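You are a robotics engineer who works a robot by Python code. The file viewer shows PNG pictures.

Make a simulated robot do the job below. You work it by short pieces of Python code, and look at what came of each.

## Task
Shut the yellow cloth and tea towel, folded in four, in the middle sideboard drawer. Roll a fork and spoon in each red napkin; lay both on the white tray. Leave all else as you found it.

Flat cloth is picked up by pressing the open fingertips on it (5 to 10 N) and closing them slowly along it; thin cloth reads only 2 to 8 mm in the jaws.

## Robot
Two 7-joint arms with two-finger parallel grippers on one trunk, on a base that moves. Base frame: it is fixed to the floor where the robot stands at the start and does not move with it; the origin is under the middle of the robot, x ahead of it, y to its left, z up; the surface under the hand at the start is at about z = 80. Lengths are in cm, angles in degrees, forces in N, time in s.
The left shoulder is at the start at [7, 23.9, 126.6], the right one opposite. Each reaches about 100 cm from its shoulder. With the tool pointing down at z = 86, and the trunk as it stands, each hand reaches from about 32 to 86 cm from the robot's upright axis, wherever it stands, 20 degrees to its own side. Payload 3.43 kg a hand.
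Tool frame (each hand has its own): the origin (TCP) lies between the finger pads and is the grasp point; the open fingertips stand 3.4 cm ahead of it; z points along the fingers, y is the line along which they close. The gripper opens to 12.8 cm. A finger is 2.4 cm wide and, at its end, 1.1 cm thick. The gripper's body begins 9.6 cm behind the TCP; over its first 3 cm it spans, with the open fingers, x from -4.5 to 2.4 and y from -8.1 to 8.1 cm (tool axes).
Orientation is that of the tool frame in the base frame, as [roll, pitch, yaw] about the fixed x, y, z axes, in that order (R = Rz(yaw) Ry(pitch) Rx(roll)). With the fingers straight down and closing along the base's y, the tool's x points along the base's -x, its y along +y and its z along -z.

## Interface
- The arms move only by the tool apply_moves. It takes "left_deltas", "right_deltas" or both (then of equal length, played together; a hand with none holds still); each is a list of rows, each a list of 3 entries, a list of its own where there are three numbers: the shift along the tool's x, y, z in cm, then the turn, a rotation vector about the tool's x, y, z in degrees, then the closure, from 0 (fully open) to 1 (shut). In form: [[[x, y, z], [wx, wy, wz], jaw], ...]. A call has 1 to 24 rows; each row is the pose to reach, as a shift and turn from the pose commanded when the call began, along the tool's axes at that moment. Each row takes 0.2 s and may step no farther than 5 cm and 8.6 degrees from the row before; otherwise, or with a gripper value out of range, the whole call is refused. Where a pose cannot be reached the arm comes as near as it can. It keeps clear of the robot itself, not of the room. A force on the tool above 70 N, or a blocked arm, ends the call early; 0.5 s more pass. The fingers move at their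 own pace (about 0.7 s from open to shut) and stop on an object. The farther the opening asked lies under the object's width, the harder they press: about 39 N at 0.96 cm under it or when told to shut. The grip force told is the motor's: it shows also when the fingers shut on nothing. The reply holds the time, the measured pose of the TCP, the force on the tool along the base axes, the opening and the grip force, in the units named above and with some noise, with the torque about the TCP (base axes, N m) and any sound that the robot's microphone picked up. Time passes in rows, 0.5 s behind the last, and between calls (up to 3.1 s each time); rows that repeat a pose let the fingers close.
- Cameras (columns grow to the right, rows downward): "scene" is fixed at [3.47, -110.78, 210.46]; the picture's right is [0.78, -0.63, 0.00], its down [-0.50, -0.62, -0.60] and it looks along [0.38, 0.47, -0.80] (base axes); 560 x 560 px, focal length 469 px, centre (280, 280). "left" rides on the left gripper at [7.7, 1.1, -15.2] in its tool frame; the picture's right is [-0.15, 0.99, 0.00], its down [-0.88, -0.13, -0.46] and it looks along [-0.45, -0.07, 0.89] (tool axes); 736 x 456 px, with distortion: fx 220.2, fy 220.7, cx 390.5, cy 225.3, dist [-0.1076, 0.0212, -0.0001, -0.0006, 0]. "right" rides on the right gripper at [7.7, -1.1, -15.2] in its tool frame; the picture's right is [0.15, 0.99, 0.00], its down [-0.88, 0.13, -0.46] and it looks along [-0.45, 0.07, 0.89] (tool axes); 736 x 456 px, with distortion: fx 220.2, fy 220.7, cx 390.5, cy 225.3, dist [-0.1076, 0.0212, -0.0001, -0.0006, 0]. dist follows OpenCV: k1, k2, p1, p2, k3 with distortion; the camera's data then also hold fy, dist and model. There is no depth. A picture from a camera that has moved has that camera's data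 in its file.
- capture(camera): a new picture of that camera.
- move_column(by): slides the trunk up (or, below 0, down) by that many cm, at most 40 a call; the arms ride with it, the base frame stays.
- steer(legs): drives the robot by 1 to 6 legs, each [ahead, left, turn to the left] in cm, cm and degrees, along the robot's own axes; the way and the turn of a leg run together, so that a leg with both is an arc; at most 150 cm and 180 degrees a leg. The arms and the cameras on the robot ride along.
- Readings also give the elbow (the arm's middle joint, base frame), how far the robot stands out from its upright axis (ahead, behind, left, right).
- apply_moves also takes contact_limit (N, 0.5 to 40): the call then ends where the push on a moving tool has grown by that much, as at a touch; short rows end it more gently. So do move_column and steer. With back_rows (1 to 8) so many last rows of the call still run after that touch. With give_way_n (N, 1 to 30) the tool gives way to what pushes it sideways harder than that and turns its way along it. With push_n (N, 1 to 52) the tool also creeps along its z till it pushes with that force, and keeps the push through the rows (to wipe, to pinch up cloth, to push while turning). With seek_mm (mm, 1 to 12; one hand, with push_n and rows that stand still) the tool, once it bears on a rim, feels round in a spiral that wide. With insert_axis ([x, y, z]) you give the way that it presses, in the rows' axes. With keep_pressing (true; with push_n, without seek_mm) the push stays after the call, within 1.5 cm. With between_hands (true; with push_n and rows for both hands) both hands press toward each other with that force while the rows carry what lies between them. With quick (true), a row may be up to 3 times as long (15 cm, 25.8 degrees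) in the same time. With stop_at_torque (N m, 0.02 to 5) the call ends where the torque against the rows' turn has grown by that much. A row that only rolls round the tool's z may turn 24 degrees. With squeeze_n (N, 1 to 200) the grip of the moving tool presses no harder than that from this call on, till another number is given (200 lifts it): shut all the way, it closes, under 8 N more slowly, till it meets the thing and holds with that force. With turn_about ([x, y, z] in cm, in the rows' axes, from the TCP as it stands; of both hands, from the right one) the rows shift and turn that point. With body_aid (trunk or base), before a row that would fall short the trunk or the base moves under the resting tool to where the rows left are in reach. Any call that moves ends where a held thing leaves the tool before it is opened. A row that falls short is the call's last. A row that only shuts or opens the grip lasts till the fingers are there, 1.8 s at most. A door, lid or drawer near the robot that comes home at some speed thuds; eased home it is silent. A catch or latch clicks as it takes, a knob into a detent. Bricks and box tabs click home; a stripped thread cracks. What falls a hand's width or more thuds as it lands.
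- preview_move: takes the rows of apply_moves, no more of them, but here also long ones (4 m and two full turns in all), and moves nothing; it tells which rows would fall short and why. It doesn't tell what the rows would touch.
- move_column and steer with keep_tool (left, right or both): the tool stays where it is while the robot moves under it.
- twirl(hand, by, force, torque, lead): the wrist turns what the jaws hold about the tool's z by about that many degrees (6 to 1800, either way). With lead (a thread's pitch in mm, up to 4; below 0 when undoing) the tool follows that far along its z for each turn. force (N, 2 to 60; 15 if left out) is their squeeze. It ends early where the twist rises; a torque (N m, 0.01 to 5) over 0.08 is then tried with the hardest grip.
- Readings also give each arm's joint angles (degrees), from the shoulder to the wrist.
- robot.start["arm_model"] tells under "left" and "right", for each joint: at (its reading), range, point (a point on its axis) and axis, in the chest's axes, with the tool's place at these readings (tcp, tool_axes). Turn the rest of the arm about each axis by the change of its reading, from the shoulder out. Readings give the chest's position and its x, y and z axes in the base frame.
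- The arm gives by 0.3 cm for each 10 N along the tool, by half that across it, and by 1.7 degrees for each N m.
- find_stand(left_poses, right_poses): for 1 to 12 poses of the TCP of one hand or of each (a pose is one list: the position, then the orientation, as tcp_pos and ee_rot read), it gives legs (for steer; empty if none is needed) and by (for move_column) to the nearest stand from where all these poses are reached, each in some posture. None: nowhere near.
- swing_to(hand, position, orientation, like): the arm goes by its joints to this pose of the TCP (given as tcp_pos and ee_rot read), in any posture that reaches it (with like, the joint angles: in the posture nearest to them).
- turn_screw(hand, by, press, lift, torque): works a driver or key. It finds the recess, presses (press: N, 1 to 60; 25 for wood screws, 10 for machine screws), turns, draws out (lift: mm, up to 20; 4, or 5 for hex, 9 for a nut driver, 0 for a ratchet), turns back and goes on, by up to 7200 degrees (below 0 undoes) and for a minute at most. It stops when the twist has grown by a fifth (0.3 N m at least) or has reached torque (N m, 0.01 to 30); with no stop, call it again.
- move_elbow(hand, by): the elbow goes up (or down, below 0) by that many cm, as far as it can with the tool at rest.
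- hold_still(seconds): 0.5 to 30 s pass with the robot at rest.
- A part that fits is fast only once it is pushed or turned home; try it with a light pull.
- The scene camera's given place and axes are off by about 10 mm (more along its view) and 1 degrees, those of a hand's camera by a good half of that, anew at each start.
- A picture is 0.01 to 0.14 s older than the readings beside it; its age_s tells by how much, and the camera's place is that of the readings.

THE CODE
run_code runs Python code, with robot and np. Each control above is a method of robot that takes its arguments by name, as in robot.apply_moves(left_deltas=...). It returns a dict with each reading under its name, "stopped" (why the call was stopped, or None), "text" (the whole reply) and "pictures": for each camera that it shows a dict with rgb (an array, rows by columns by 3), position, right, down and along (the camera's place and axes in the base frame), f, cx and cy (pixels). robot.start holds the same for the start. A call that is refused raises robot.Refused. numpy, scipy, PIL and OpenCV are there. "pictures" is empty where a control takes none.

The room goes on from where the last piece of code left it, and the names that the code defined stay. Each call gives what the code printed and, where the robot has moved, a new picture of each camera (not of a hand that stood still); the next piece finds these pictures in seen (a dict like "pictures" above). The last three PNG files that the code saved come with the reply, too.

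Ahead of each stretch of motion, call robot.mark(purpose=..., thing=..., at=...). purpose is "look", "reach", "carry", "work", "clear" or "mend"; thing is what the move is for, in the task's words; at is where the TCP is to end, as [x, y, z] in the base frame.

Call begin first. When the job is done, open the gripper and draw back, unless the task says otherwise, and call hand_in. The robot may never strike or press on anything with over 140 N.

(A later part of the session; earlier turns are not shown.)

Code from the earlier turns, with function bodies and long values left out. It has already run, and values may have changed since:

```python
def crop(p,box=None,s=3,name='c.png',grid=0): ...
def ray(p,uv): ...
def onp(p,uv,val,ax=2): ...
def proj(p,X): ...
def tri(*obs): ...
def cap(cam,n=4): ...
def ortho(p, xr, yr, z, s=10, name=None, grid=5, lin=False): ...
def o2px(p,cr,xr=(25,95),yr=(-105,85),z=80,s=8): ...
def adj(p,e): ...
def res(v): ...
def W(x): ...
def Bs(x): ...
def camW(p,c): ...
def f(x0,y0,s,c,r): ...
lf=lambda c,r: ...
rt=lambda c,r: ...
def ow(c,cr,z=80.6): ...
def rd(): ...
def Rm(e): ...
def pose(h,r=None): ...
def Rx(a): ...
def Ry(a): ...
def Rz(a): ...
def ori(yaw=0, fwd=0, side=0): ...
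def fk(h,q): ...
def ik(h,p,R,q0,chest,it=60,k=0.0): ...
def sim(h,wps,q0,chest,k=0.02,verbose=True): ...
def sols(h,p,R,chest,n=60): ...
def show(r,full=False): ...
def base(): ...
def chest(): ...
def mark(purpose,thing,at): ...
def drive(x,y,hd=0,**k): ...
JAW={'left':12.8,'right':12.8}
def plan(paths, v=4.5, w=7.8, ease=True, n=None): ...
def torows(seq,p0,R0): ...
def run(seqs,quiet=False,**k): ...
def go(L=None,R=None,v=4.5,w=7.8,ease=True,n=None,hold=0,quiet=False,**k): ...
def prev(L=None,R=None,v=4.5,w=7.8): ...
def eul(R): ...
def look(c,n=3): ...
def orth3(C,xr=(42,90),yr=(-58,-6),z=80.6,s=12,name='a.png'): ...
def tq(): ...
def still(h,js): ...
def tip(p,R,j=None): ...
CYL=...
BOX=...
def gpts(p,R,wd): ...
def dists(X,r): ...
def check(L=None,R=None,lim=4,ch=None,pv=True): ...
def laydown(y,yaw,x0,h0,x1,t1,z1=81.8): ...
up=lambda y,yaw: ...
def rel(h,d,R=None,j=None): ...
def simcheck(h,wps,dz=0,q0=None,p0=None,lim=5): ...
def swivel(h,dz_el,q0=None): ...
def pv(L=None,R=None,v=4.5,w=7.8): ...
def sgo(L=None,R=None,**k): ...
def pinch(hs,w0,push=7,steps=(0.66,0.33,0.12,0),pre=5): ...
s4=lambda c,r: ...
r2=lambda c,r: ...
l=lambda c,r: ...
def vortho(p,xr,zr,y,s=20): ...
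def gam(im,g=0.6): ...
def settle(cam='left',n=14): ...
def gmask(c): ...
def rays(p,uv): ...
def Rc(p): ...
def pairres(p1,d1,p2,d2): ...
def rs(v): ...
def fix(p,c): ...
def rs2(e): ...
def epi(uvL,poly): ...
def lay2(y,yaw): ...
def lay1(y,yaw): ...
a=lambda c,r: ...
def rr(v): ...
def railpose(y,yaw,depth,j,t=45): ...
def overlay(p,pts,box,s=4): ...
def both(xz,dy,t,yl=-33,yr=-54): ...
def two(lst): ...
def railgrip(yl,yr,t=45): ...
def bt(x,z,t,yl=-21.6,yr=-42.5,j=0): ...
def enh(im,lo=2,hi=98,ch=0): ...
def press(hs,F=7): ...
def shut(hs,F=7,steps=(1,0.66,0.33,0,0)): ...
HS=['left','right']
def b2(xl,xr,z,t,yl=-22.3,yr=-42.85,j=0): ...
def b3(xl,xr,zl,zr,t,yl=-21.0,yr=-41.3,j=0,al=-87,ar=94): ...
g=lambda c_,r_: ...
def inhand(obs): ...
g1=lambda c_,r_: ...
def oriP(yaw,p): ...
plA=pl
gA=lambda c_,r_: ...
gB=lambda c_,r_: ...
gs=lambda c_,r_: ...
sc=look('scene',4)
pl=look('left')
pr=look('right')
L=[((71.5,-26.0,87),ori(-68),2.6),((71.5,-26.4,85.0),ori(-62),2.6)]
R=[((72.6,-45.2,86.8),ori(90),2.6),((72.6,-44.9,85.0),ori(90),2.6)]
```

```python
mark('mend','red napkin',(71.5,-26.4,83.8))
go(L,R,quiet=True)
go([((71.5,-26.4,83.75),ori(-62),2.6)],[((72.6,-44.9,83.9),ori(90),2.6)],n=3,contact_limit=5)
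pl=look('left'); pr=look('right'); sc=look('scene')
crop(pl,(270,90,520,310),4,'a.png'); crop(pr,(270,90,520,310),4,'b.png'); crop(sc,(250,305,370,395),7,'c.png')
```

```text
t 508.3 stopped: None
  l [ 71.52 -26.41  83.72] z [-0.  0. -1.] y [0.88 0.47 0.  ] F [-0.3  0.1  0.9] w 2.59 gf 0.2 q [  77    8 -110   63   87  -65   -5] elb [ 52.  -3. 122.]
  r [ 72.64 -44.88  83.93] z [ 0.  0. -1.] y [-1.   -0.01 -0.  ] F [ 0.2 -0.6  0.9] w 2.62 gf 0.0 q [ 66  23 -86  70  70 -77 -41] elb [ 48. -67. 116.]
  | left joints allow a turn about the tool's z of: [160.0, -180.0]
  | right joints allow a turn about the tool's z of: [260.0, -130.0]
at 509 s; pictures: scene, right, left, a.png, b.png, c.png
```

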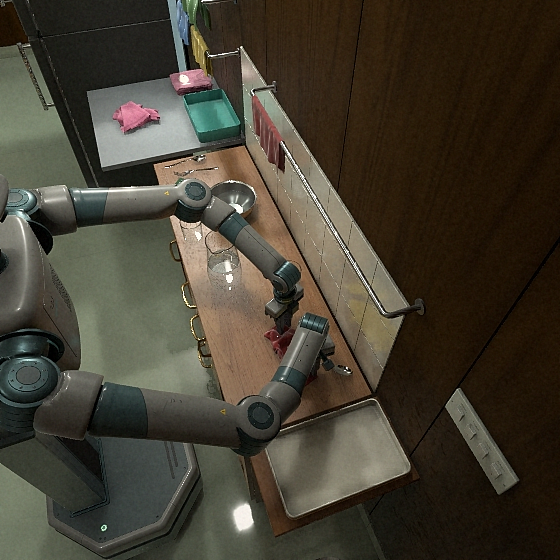

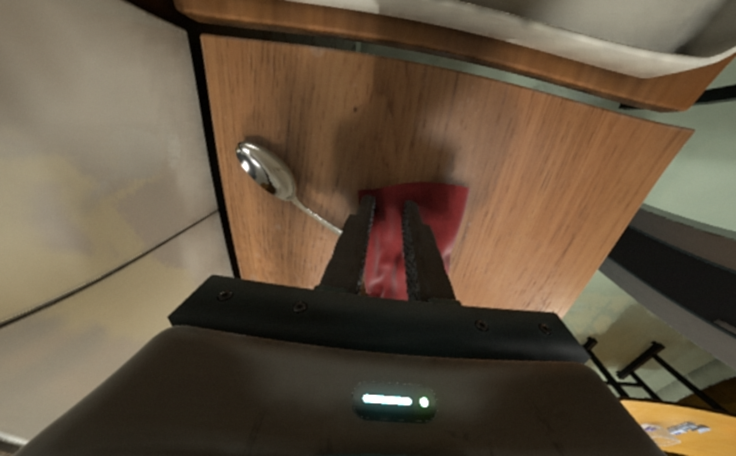

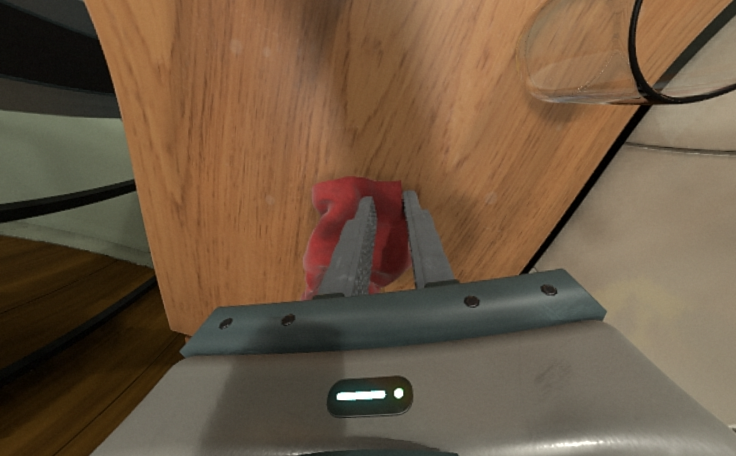

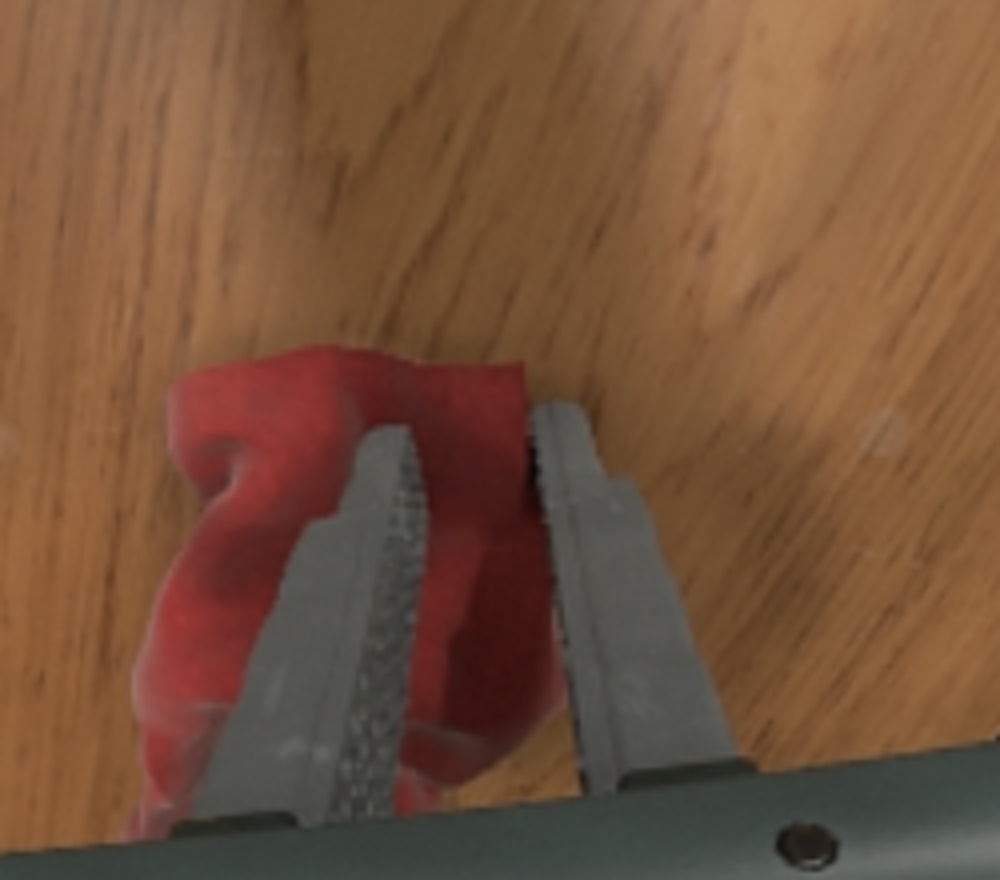

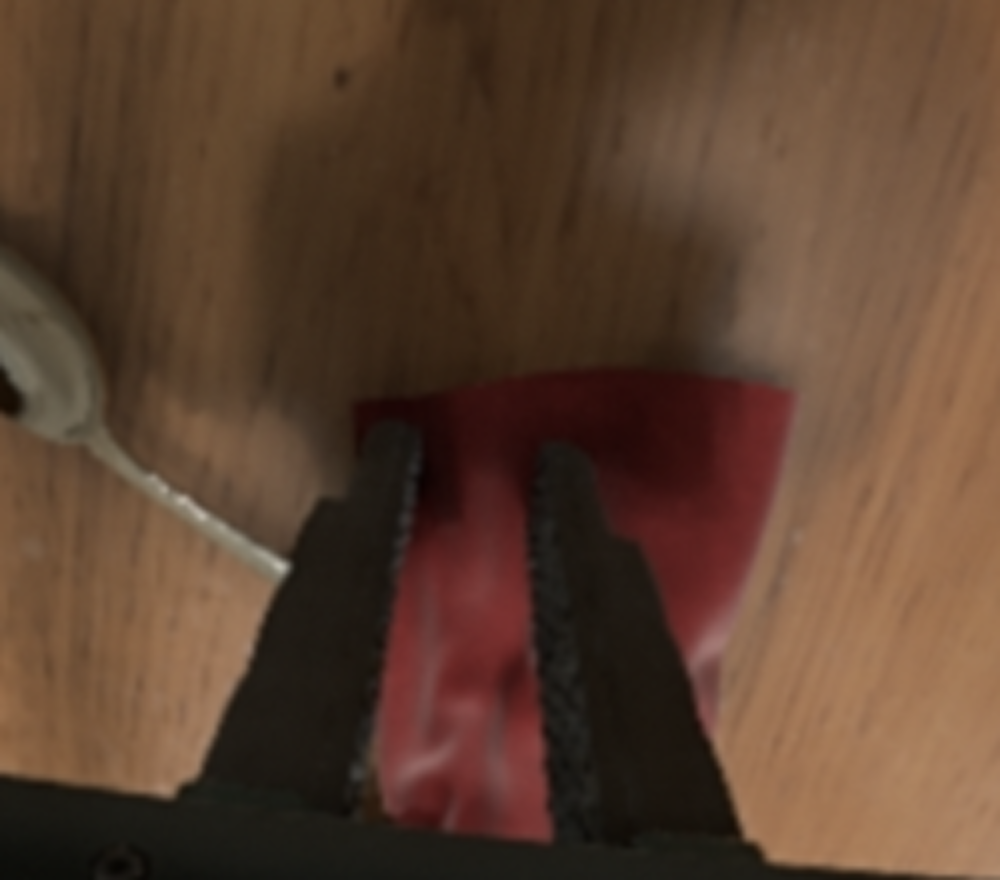

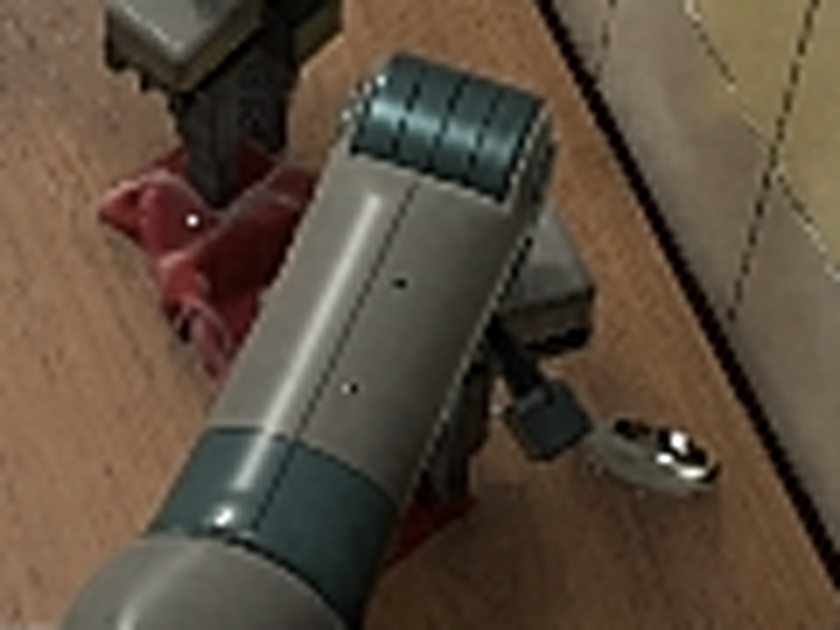

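```python
go([((71.1,-26.6,84.5),ori(-62),2.6),((70.55,-26.9,84.3),ori(-62),2.6),((70.55,-26.9,83.75),ori(-62),2.6)],n=4,quiet=True)
press(HS); shut(HS)
pl=look('left'); pr=look('right')
crop(pl,(270,90,520,310),4,'a.png'); crop(pr,(270,90,520,310),4,'b.png')
```

```text
press [np.float64(83.5), np.float64(83.79)] [6.5 6.7]
t 517.8 stopped: None
  l [ 70.52 -26.92  83.51] z [ 0.   -0.01 -1.  ] y [ 0.89  0.46 -0.  ] F [0.6 0.  7.3] w 0.26 gf 38.7 q [  77    9 -109   65   86  -65   -4] elb [ 51.  -2. 122.]
  r [ 72.66 -44.88  83.79] z [ 0.01 -0.   -1.  ] y [-1.   -0.01 -0.01] F [ 0.5 -0.   6.7] w 0.19 gf 17.5 q [ 66  22 -86  69  70 -77 -41] elb [ 48. -67. 116.]
  | left joints allow a turn about the tool's z of: [160.0, -180.0]
  | right joints allow a turn about the tool's z of: [260.0, -130.0]
at 520 s; pictures: scene, right, left, a.png, b.png
```

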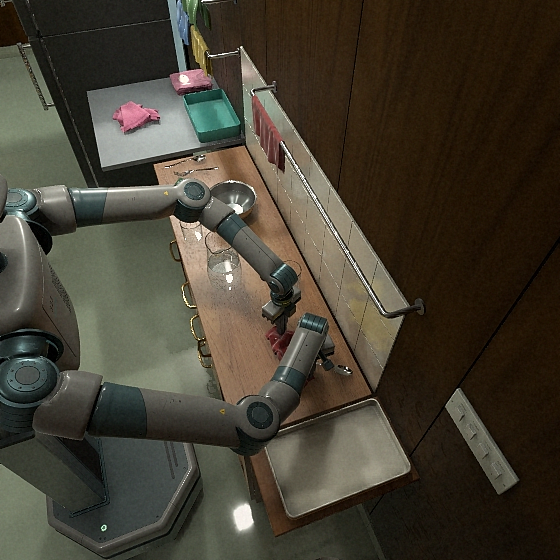

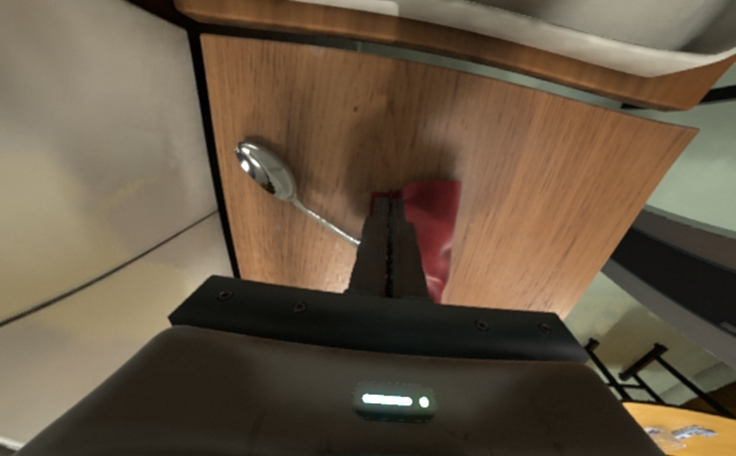

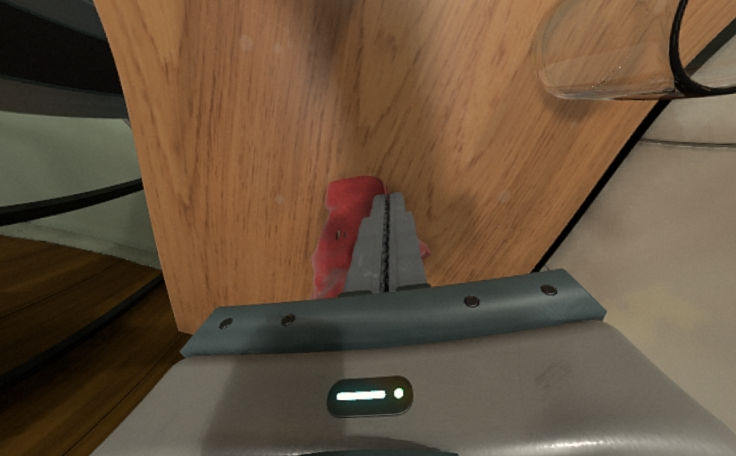

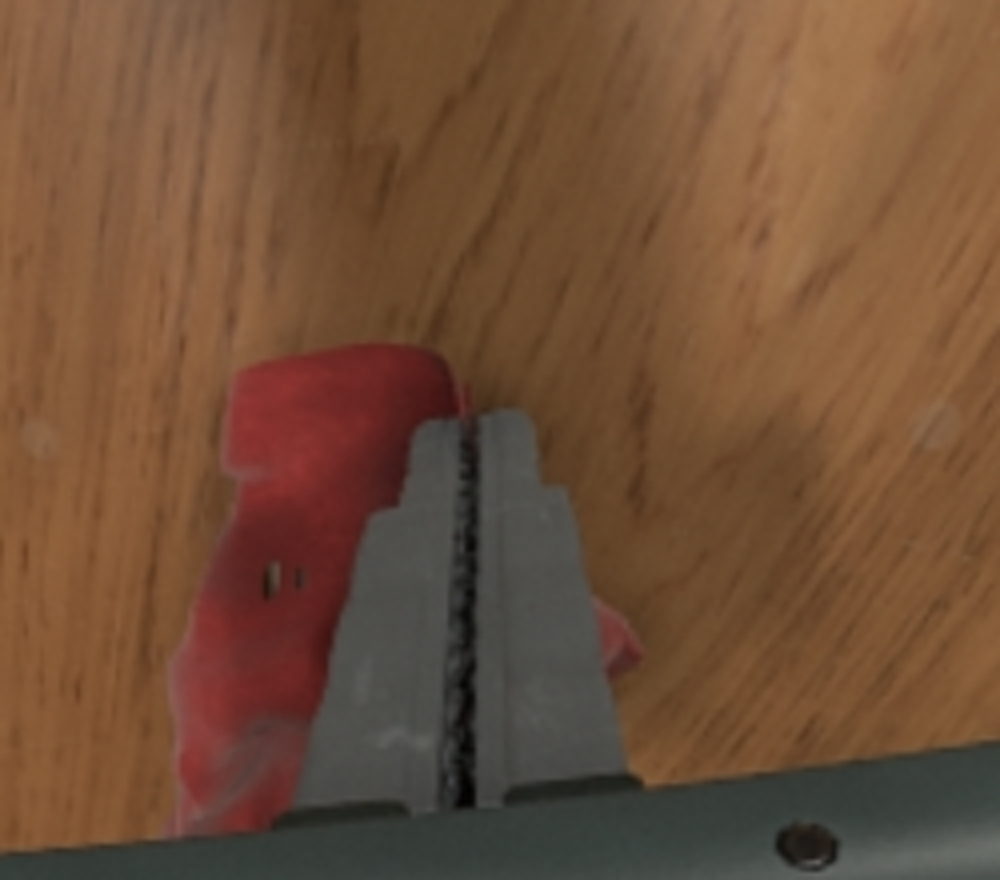

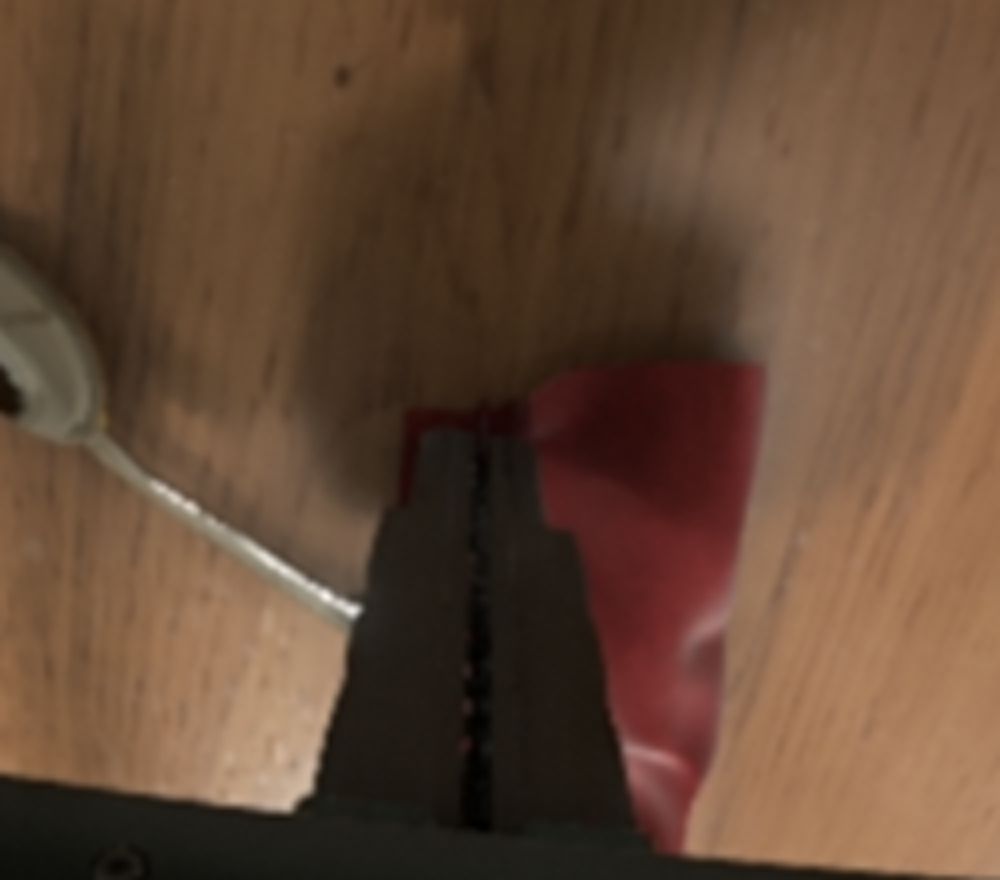

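```python
mark('mend','red napkin',(65,-25,96))
L=[tip((70.2,-26.4,83),ori(-70,0),0),tip((68.5,-25.3,87.5),ori(-85,5),0),tip((65,-24.8,91),ori(-90,10),0)]
R=[tip((72.2,-44.9,83),ori(90,0),0),tip((69.5,-45.0,87.5),ori(90,5),0),tip((65.5,-45.2,91),ori(90,10),0)]
check(L,R,pv=False)
go(L,R,v=2.0)
settle('left')
pl=look('left'); pr=look('right'); sc=look('scene')
crop(pl,(220,60,570,320),3,'a.png'); crop(pr,(220,60,570,320),3,'b.png'); crop(sc,(230,285,370,395),7,'c.png')
```

```text
left ikerr 0.0 q [  89.   19. -112.   98.   75.  -66.   -6.] elb [ 51.   5. 131.] {'top': (0.9, '1/10')}
right ikerr 0.0 q [ 70.  34. -85. 104.  63. -84. -20.] elb [ 46. -76. 120.] {'top': (1.1, '1/10')}
t 522.0 stopped: None
  l [ 64.43 -24.75  94.13] z [ 0.17  0.   -0.99] y [0.99 0.   0.17] F [ 0.7 -0.1  0.4] w 0.26 gf 39.0 q [  89   19 -112   99   74  -67   -6] elb [ 51.   5. 131.]
  r [ 64.94 -45.21  94.02] z [ 0.16 -0.   -0.99] y [-0.99  0.01 -0.16] F [ 0.2 -0.3  0.1] w 0.19 gf 17.2 q [ 70  34 -85 104  63 -85 -19] elb [ 46. -75. 120.]
  | left joints allow a turn about the tool's z of: [170.0, -210.0]
  | right joints allow a turn about the tool's z of: [220.0, -160.0]
settle 0 0 None
at 522 s; pictures: scene, right, left, a.png, b.png, c.png
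```

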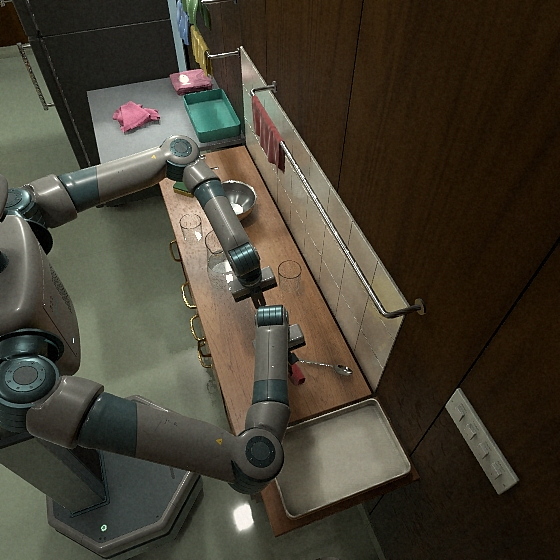

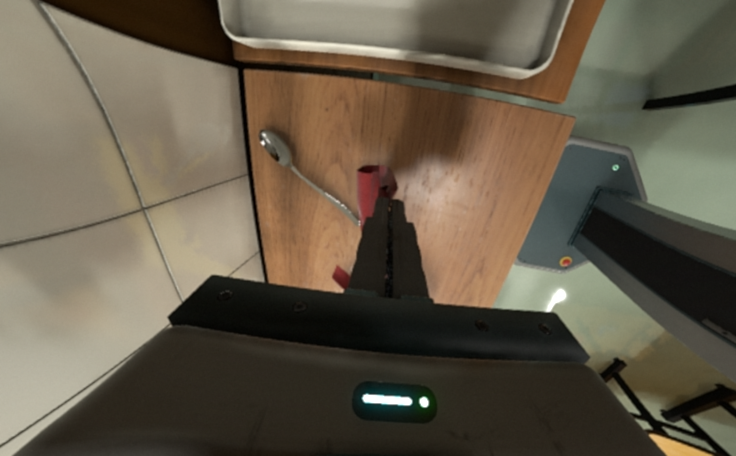

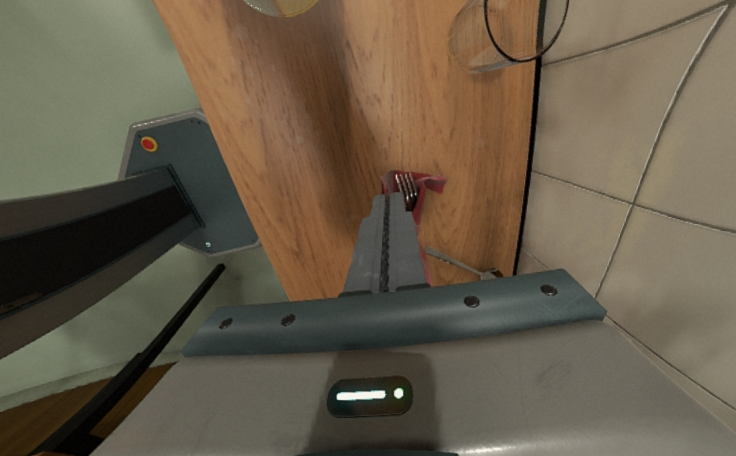

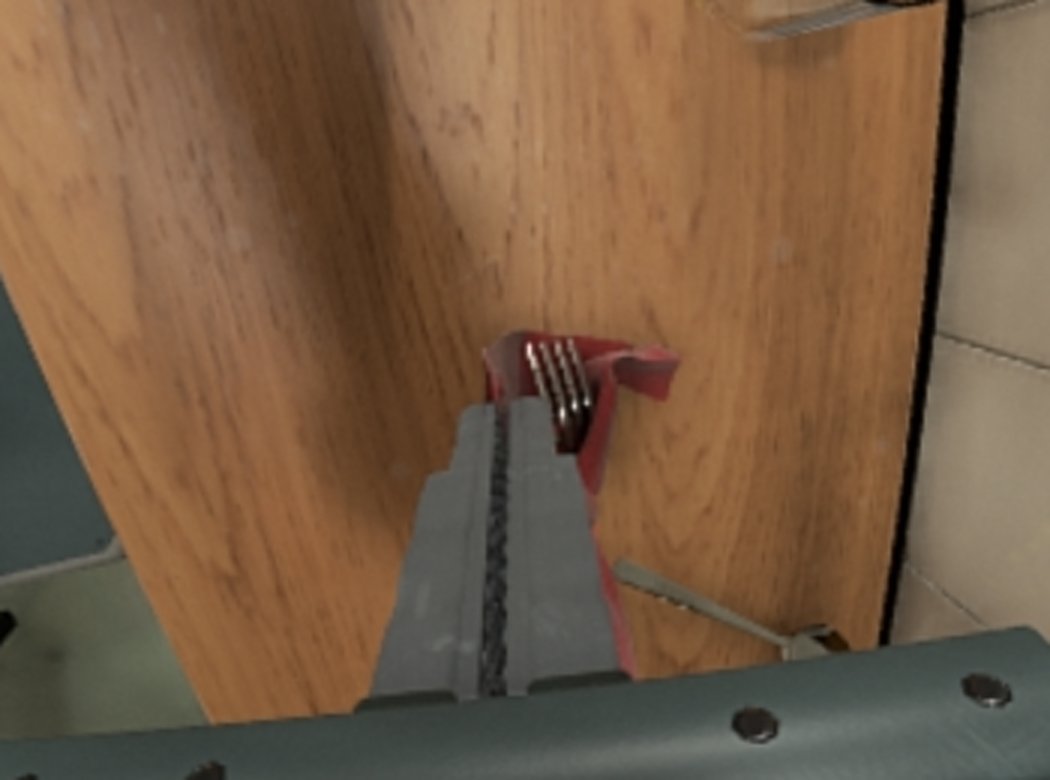

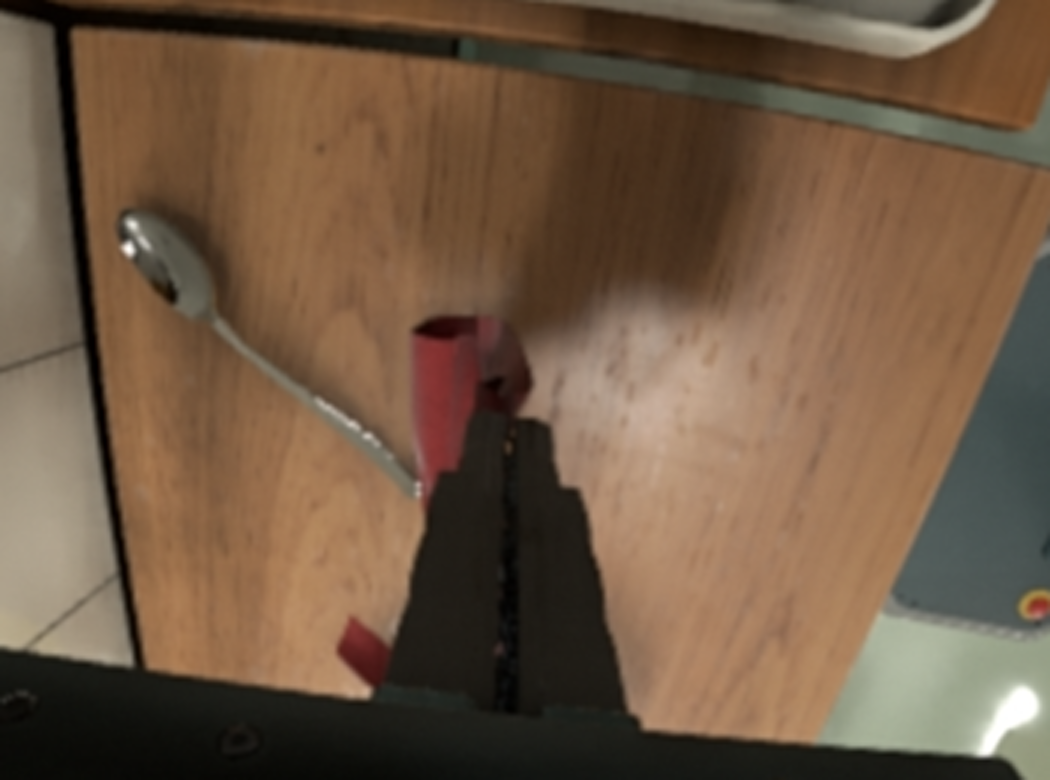

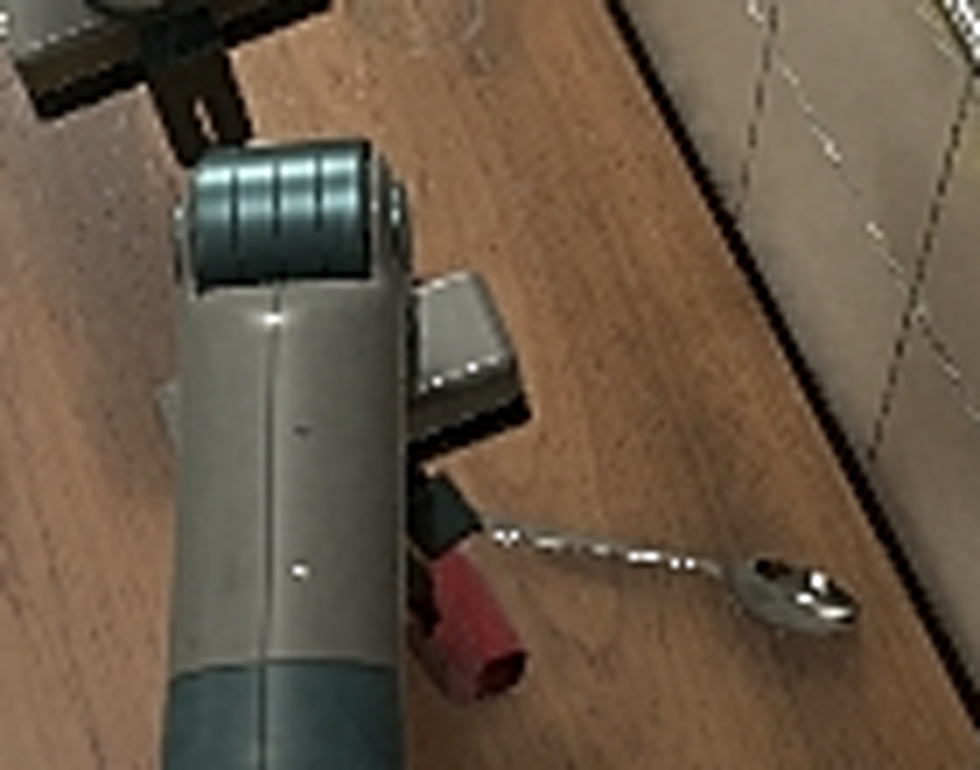

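```python
crop(gam(pl['rgb'],0.8),(365,155,465,295),8,'a.png',grid=10); crop(gam(pr['rgb'],0.8),(320,150,420,300),8,'b.png',grid=10)
for uv in [(396,175),(411,174),(409,206),(446,179),(443,193)]: print(uv,onp(pl,uv,81).round(1),onp(pl,uv,82.5).round(1))
print('A left corner',tri((pl,(443,193)),(pr,(337,266))),tri((pl,(446,179)),(pr,(332,276))))
print('tube end',tri((pr,(358,170)),(sc,f(230,285,7,524,650))),tri((pr,(379,166)),(sc,f(230,285,7,474,690))))
print('spoon end',tri((pl,(425.5,250)),(pr,(359.5,224))),onp(pr,(261,131),81.3))
```

```text
(396, 175) [ 67.6 -24.9  81. ] [ 67.4 -24.5  82.5]
(411, 174) [ 69.6 -25.1  81. ] [ 69.3 -24.7  82.5]
(409, 206) [ 68.8 -29.6  81. ] [ 68.5 -28.9  82.5]
(446, 179) [ 74.5 -26.7  81. ] [ 73.9 -26.2  82.5]
(443, 193) [ 74.  -28.7  81. ] [ 73.4 -28.1  82.5]
A left corner (array([ 74.16, -29.  ,  80.15]), [0.11, 0.11]) (array([ 74.75, -26.89,  80.49]), [0.04, 0.04])
tube end (array([ 70.82, -46.66,  83.29]), [0.19, 0.19]) (array([ 68.2 , -47.67,  83.45]), [0.1, 0.1])
spoon end (array([ 70.7 , -38.01,  80.41]), [0.08, 0.08]) [ 85.32 -49.41  81.3 ]
at 522 s; pictures: a.png, b.png
```

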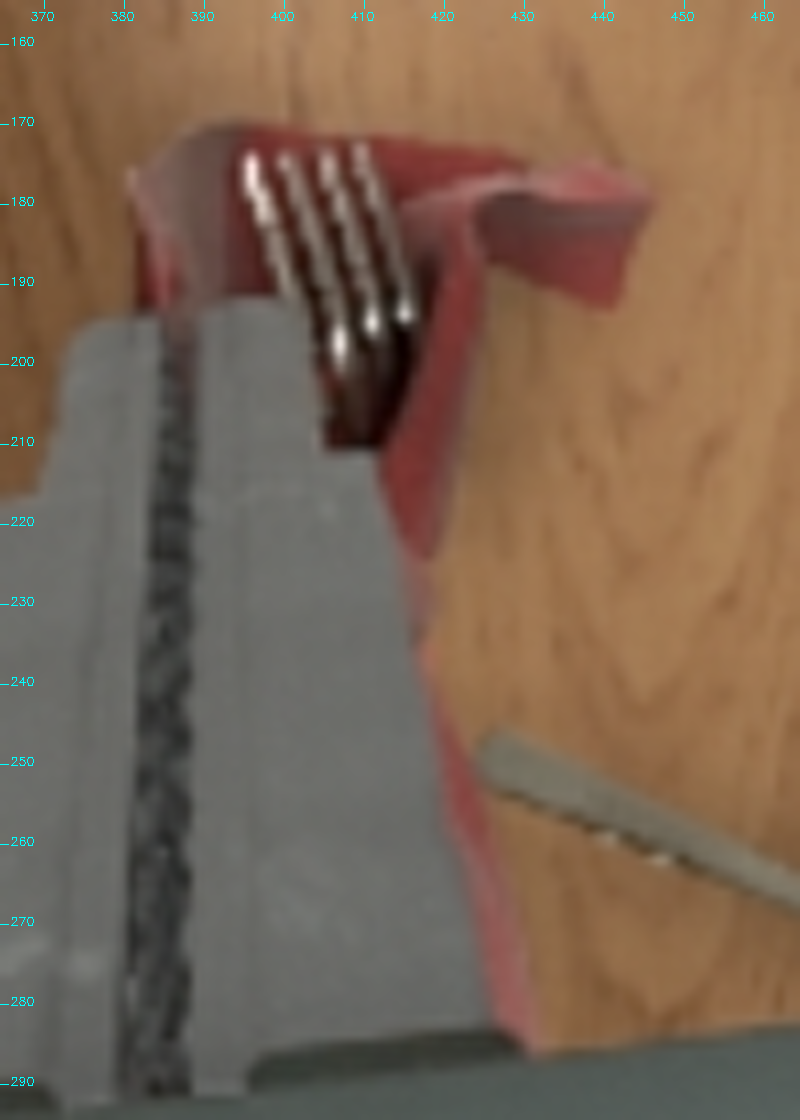

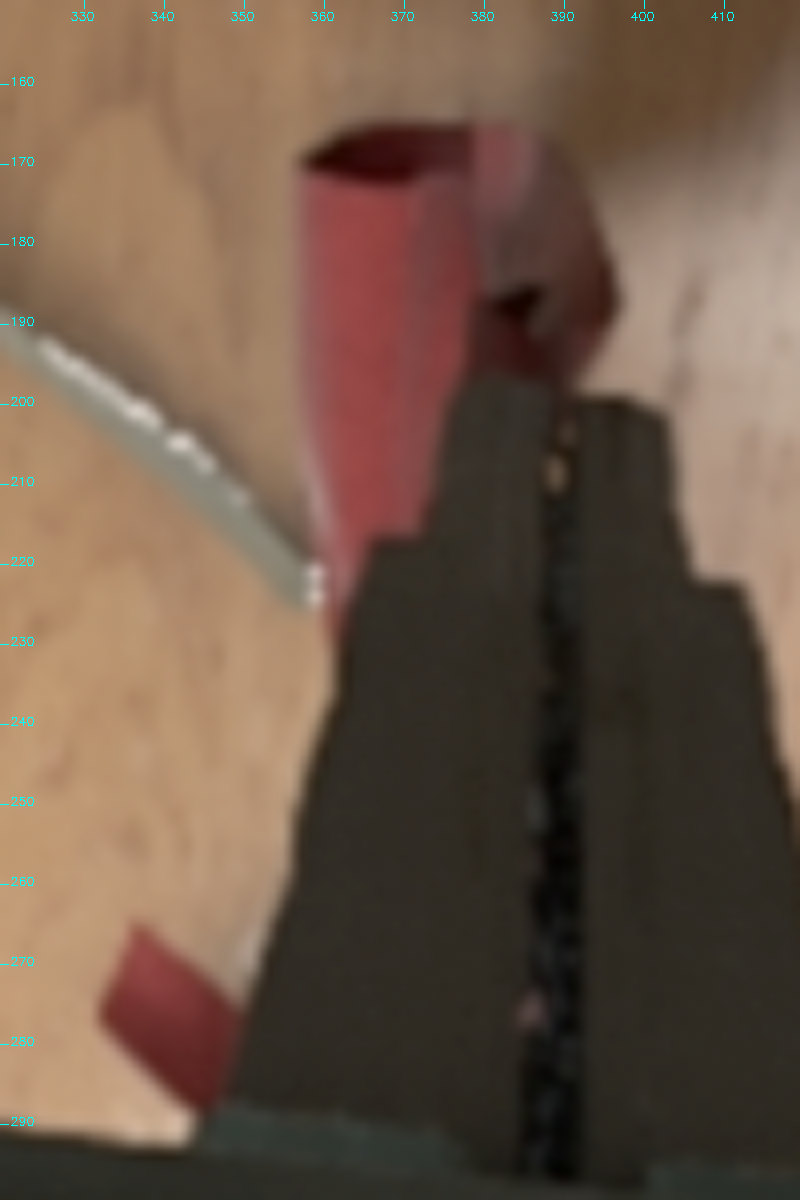

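```python
mark('mend','red napkin',(65.5,-24.5,101))
L,R=two([bt(66.3,97.8,14,-24.3,-44.9)])
check(L,R,pv=False)
go(L,R,v=1.3)
settle('left')
pl=look('left'); pr=look('right'); sc=look('scene')
crop(pl,(300,110,500,300),5,'a.png'); crop(pr,(270,110,470,300),5,'b.png'); crop(sc,(230,285,370,395),7,'c.png')
```

```text
left ikerr 0.0 q [  95.   21. -110.  103.   75.  -69.   -5.] elb [ 51.   7. 135.] {}
right ikerr 0.0 q [ 75.  35. -83. 109.  64. -88. -17.] elb [ 47. -76. 123.] {}
t 524.4 stopped: None
  l [ 65.44 -24.32 101.06] z [ 0.25 -0.   -0.97] y [ 0.97 -0.    0.25] F [ 0.7 -0.2  0.3] w 0.26 gf 38.8 q [  95   22 -110  104   75  -69   -4] elb [ 51.   7. 135.]
  r [ 65.43 -44.94 101.08] z [ 0.25  0.   -0.97] y [-0.97  0.   -0.25] F [-0.2 -0.5  0.1] w 0.19 gf 17.0 q [ 74  36 -82 110  64 -89 -17] elb [ 46. -76. 123.]
  | left joints allow a turn about the tool's z of: [170.0, -200.0]
  | right joints allow a turn about the tool's z of: [210.0, -160.0]
settle 2 0 None
at 525 s; pictures: scene, right, left, a.png, b.png, c.png
```

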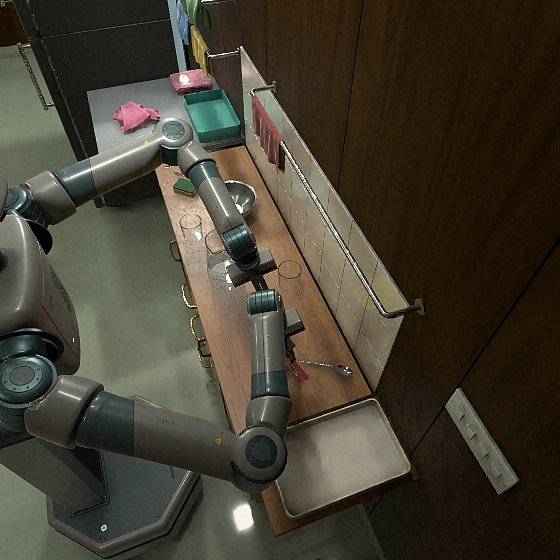

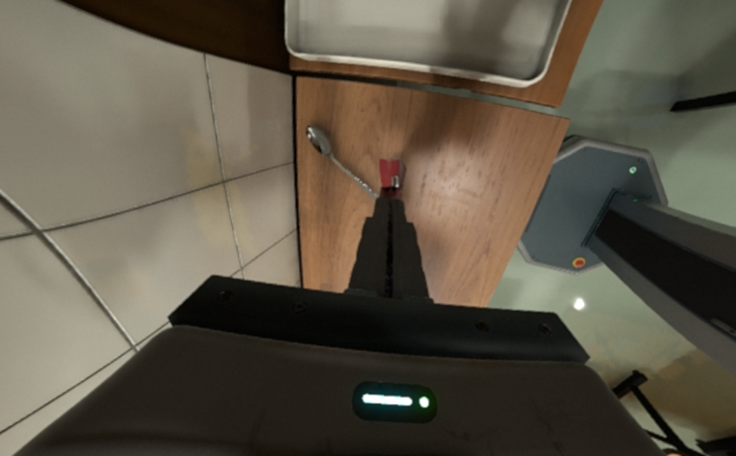

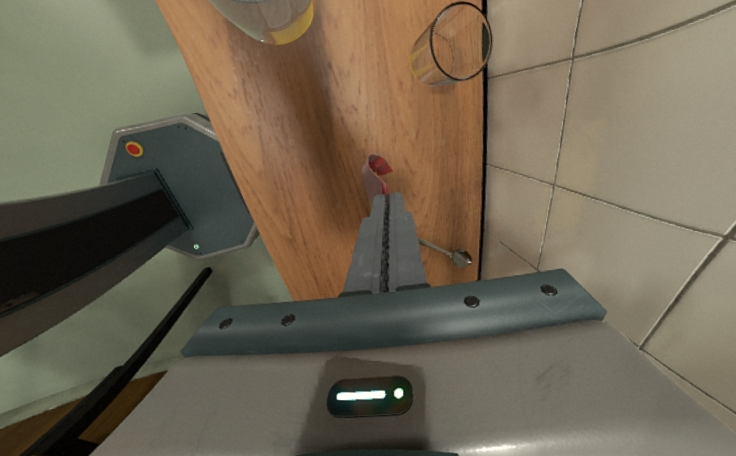

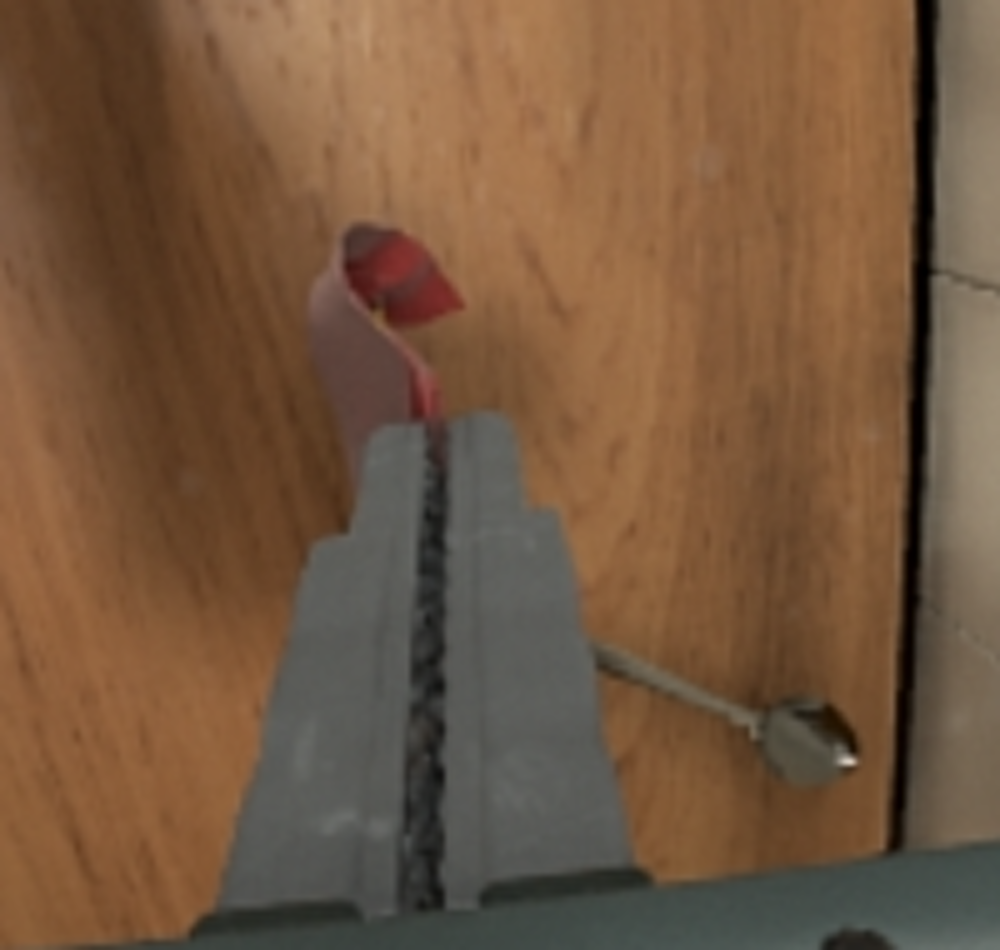

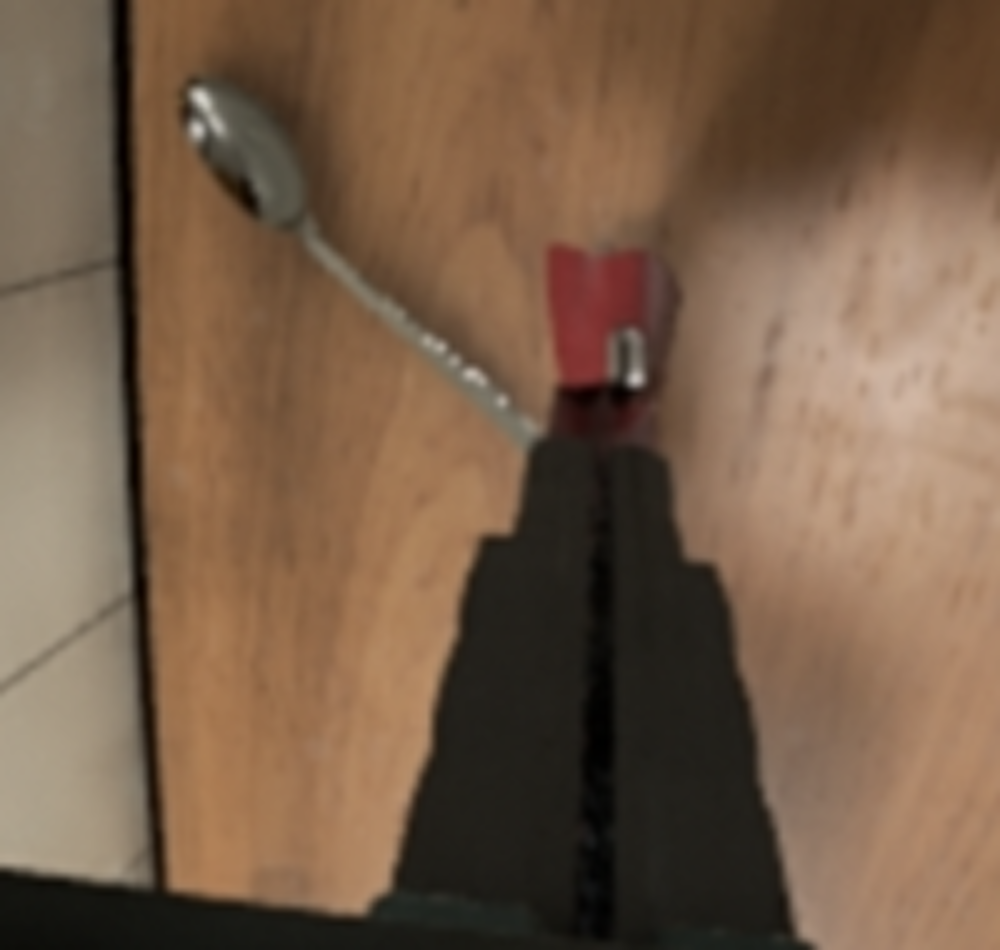

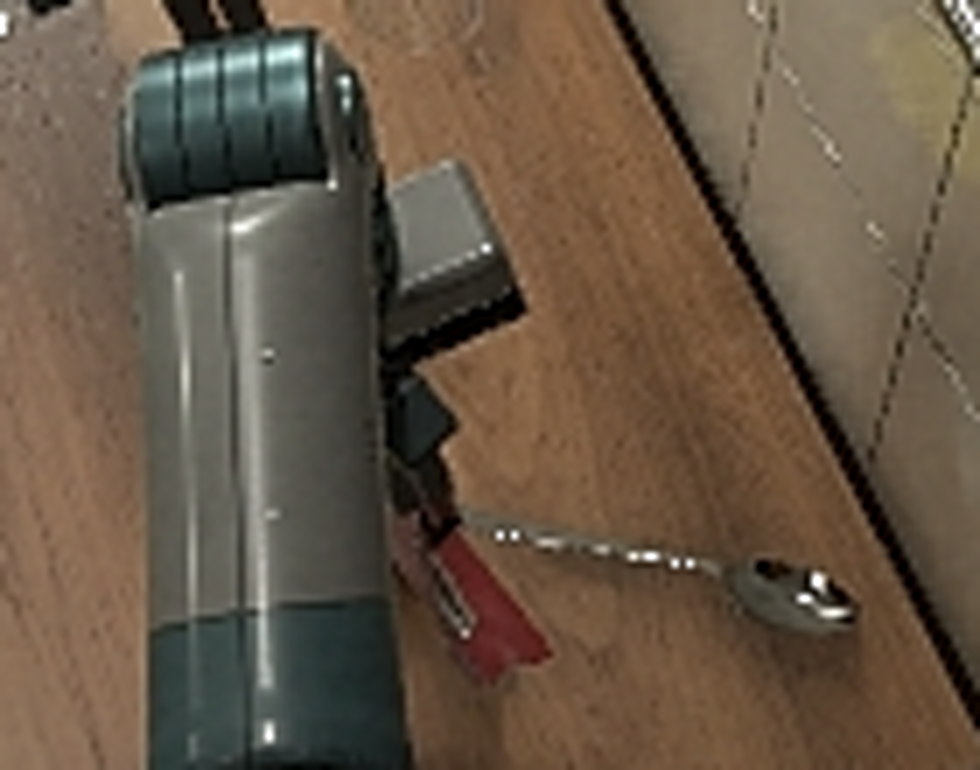

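```python
fp=lambda c,r:f(270,110,5,c,r); fs=lambda c,r:f(230,285,7,c,r); fl=lambda c,r:f(300,110,5,c,r)
print('fork end',tri((pr,fp(628,330)),(sc,fs(466,634))))
print('A right corner',tri((pr,fp(548,243)),(sc,fs(552,654))))
print('fold',tri((pr,fp(645,250)),(sc,fs(485,680))))
for z in (80.3,82,84): print(z,onp(pl,fl(466,308),z).round(1),onp(pl,fl(360,228),z).round(1),onp(pl,fl(378,315),z).round(1))
L,R=two([bt(x,z,t,-24.3,-44.9) for x,z,t in [(61,96.5,22),(55.5,92,34),(51.5,86,44),(50,81.7,48)]])
check(L,R)
```

```text
fork end (array([ 69.41, -44.06,  81.14]), [0.01, 0.01])
A right corner (array([ 72.43, -46.35,  81.43]), [0.08, 0.08])
fold (array([ 69.08, -46.91,  82.36]), [0.06, 0.06])
80.3 [ 71.  -25.9  80.3] [ 68.  -22.6  80.3] [ 68.1 -25.5  80.3]
82 [ 70.7 -25.5  82. ] [ 67.8 -22.4  82. ] [ 67.8 -25.1  82. ]
84 [ 70.2 -25.   84. ] [ 67.5 -22.1  84. ] [ 67.6 -24.6  84. ]
left ikerr 0.0 q [  68.   11. -135.  124.    7. -102.   46.] elb [ 49.  -1. 115.] {'top': (0.9, '15/15')}
right ikerr 0.0 q [  46.   37. -109.  130.  -14.  -96.   15.] elb [ 36. -77. 107.] {'top': (0.9, '15/15')}
7 rows: every row is in reach
at 525 s; pictures: scene
```

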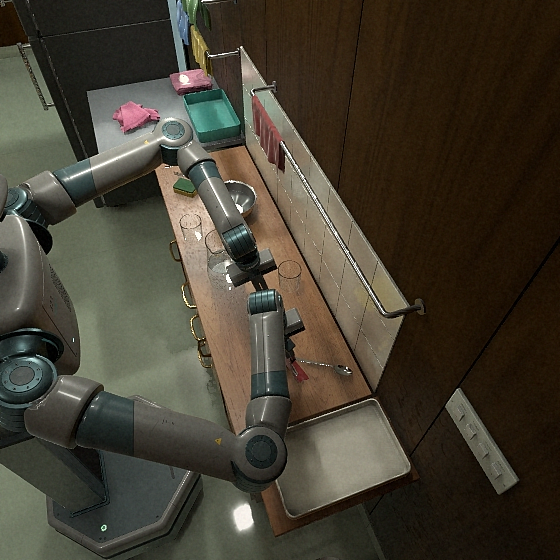

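```python
mark('mend','red napkin',(47.6,-24.3,84.1))
L,R=two([bt(x,z,t,-24.3,-44.9) for x,z,t in [(61,96.5,22),(55.5,92,32),(51.6,86,40),(50,81.6,45)]])
go(L,R,v=2.6)
settle('left')
pl=look('left'); pr=look('right'); sc=look('scene')
crop(pl,(300,80,600,300),4,'a.png'); crop(pr,(170,80,470,300),4,'b.png'); orth3({'l':pl,'r':pr,'s':sc},(44,90),(-56,-14),80.5,14,'c.png')
```

```text
t 527.6 stopped: None
  l [ 47.56 -24.33  84.06] z [ 0.71  0.   -0.71] y [0.71 0.   0.71] F [1.6 0.3 1. ] w 0.26 gf 39.2 q [  68   12 -132  125    9 -100   43] elb [ 49.   1. 115.]
  r [ 47.57 -44.95  84.02] z [ 0.71  0.01 -0.71] y [-0.71 -0.01 -0.71] F [-0.9 -1.   1.6] w 0.19 gf 16.6 q [  47   37 -108  131   -9  -95   14] elb [ 37. -78. 107.]
  | left joints allow a turn about the tool's z of: [230.0, -240.0]
  | right joints allow a turn about the tool's z of: [250.0, -220.0]
settle 0 0 None
at 528 s; pictures: scene, right, left, a.png, b.png, c.png
```

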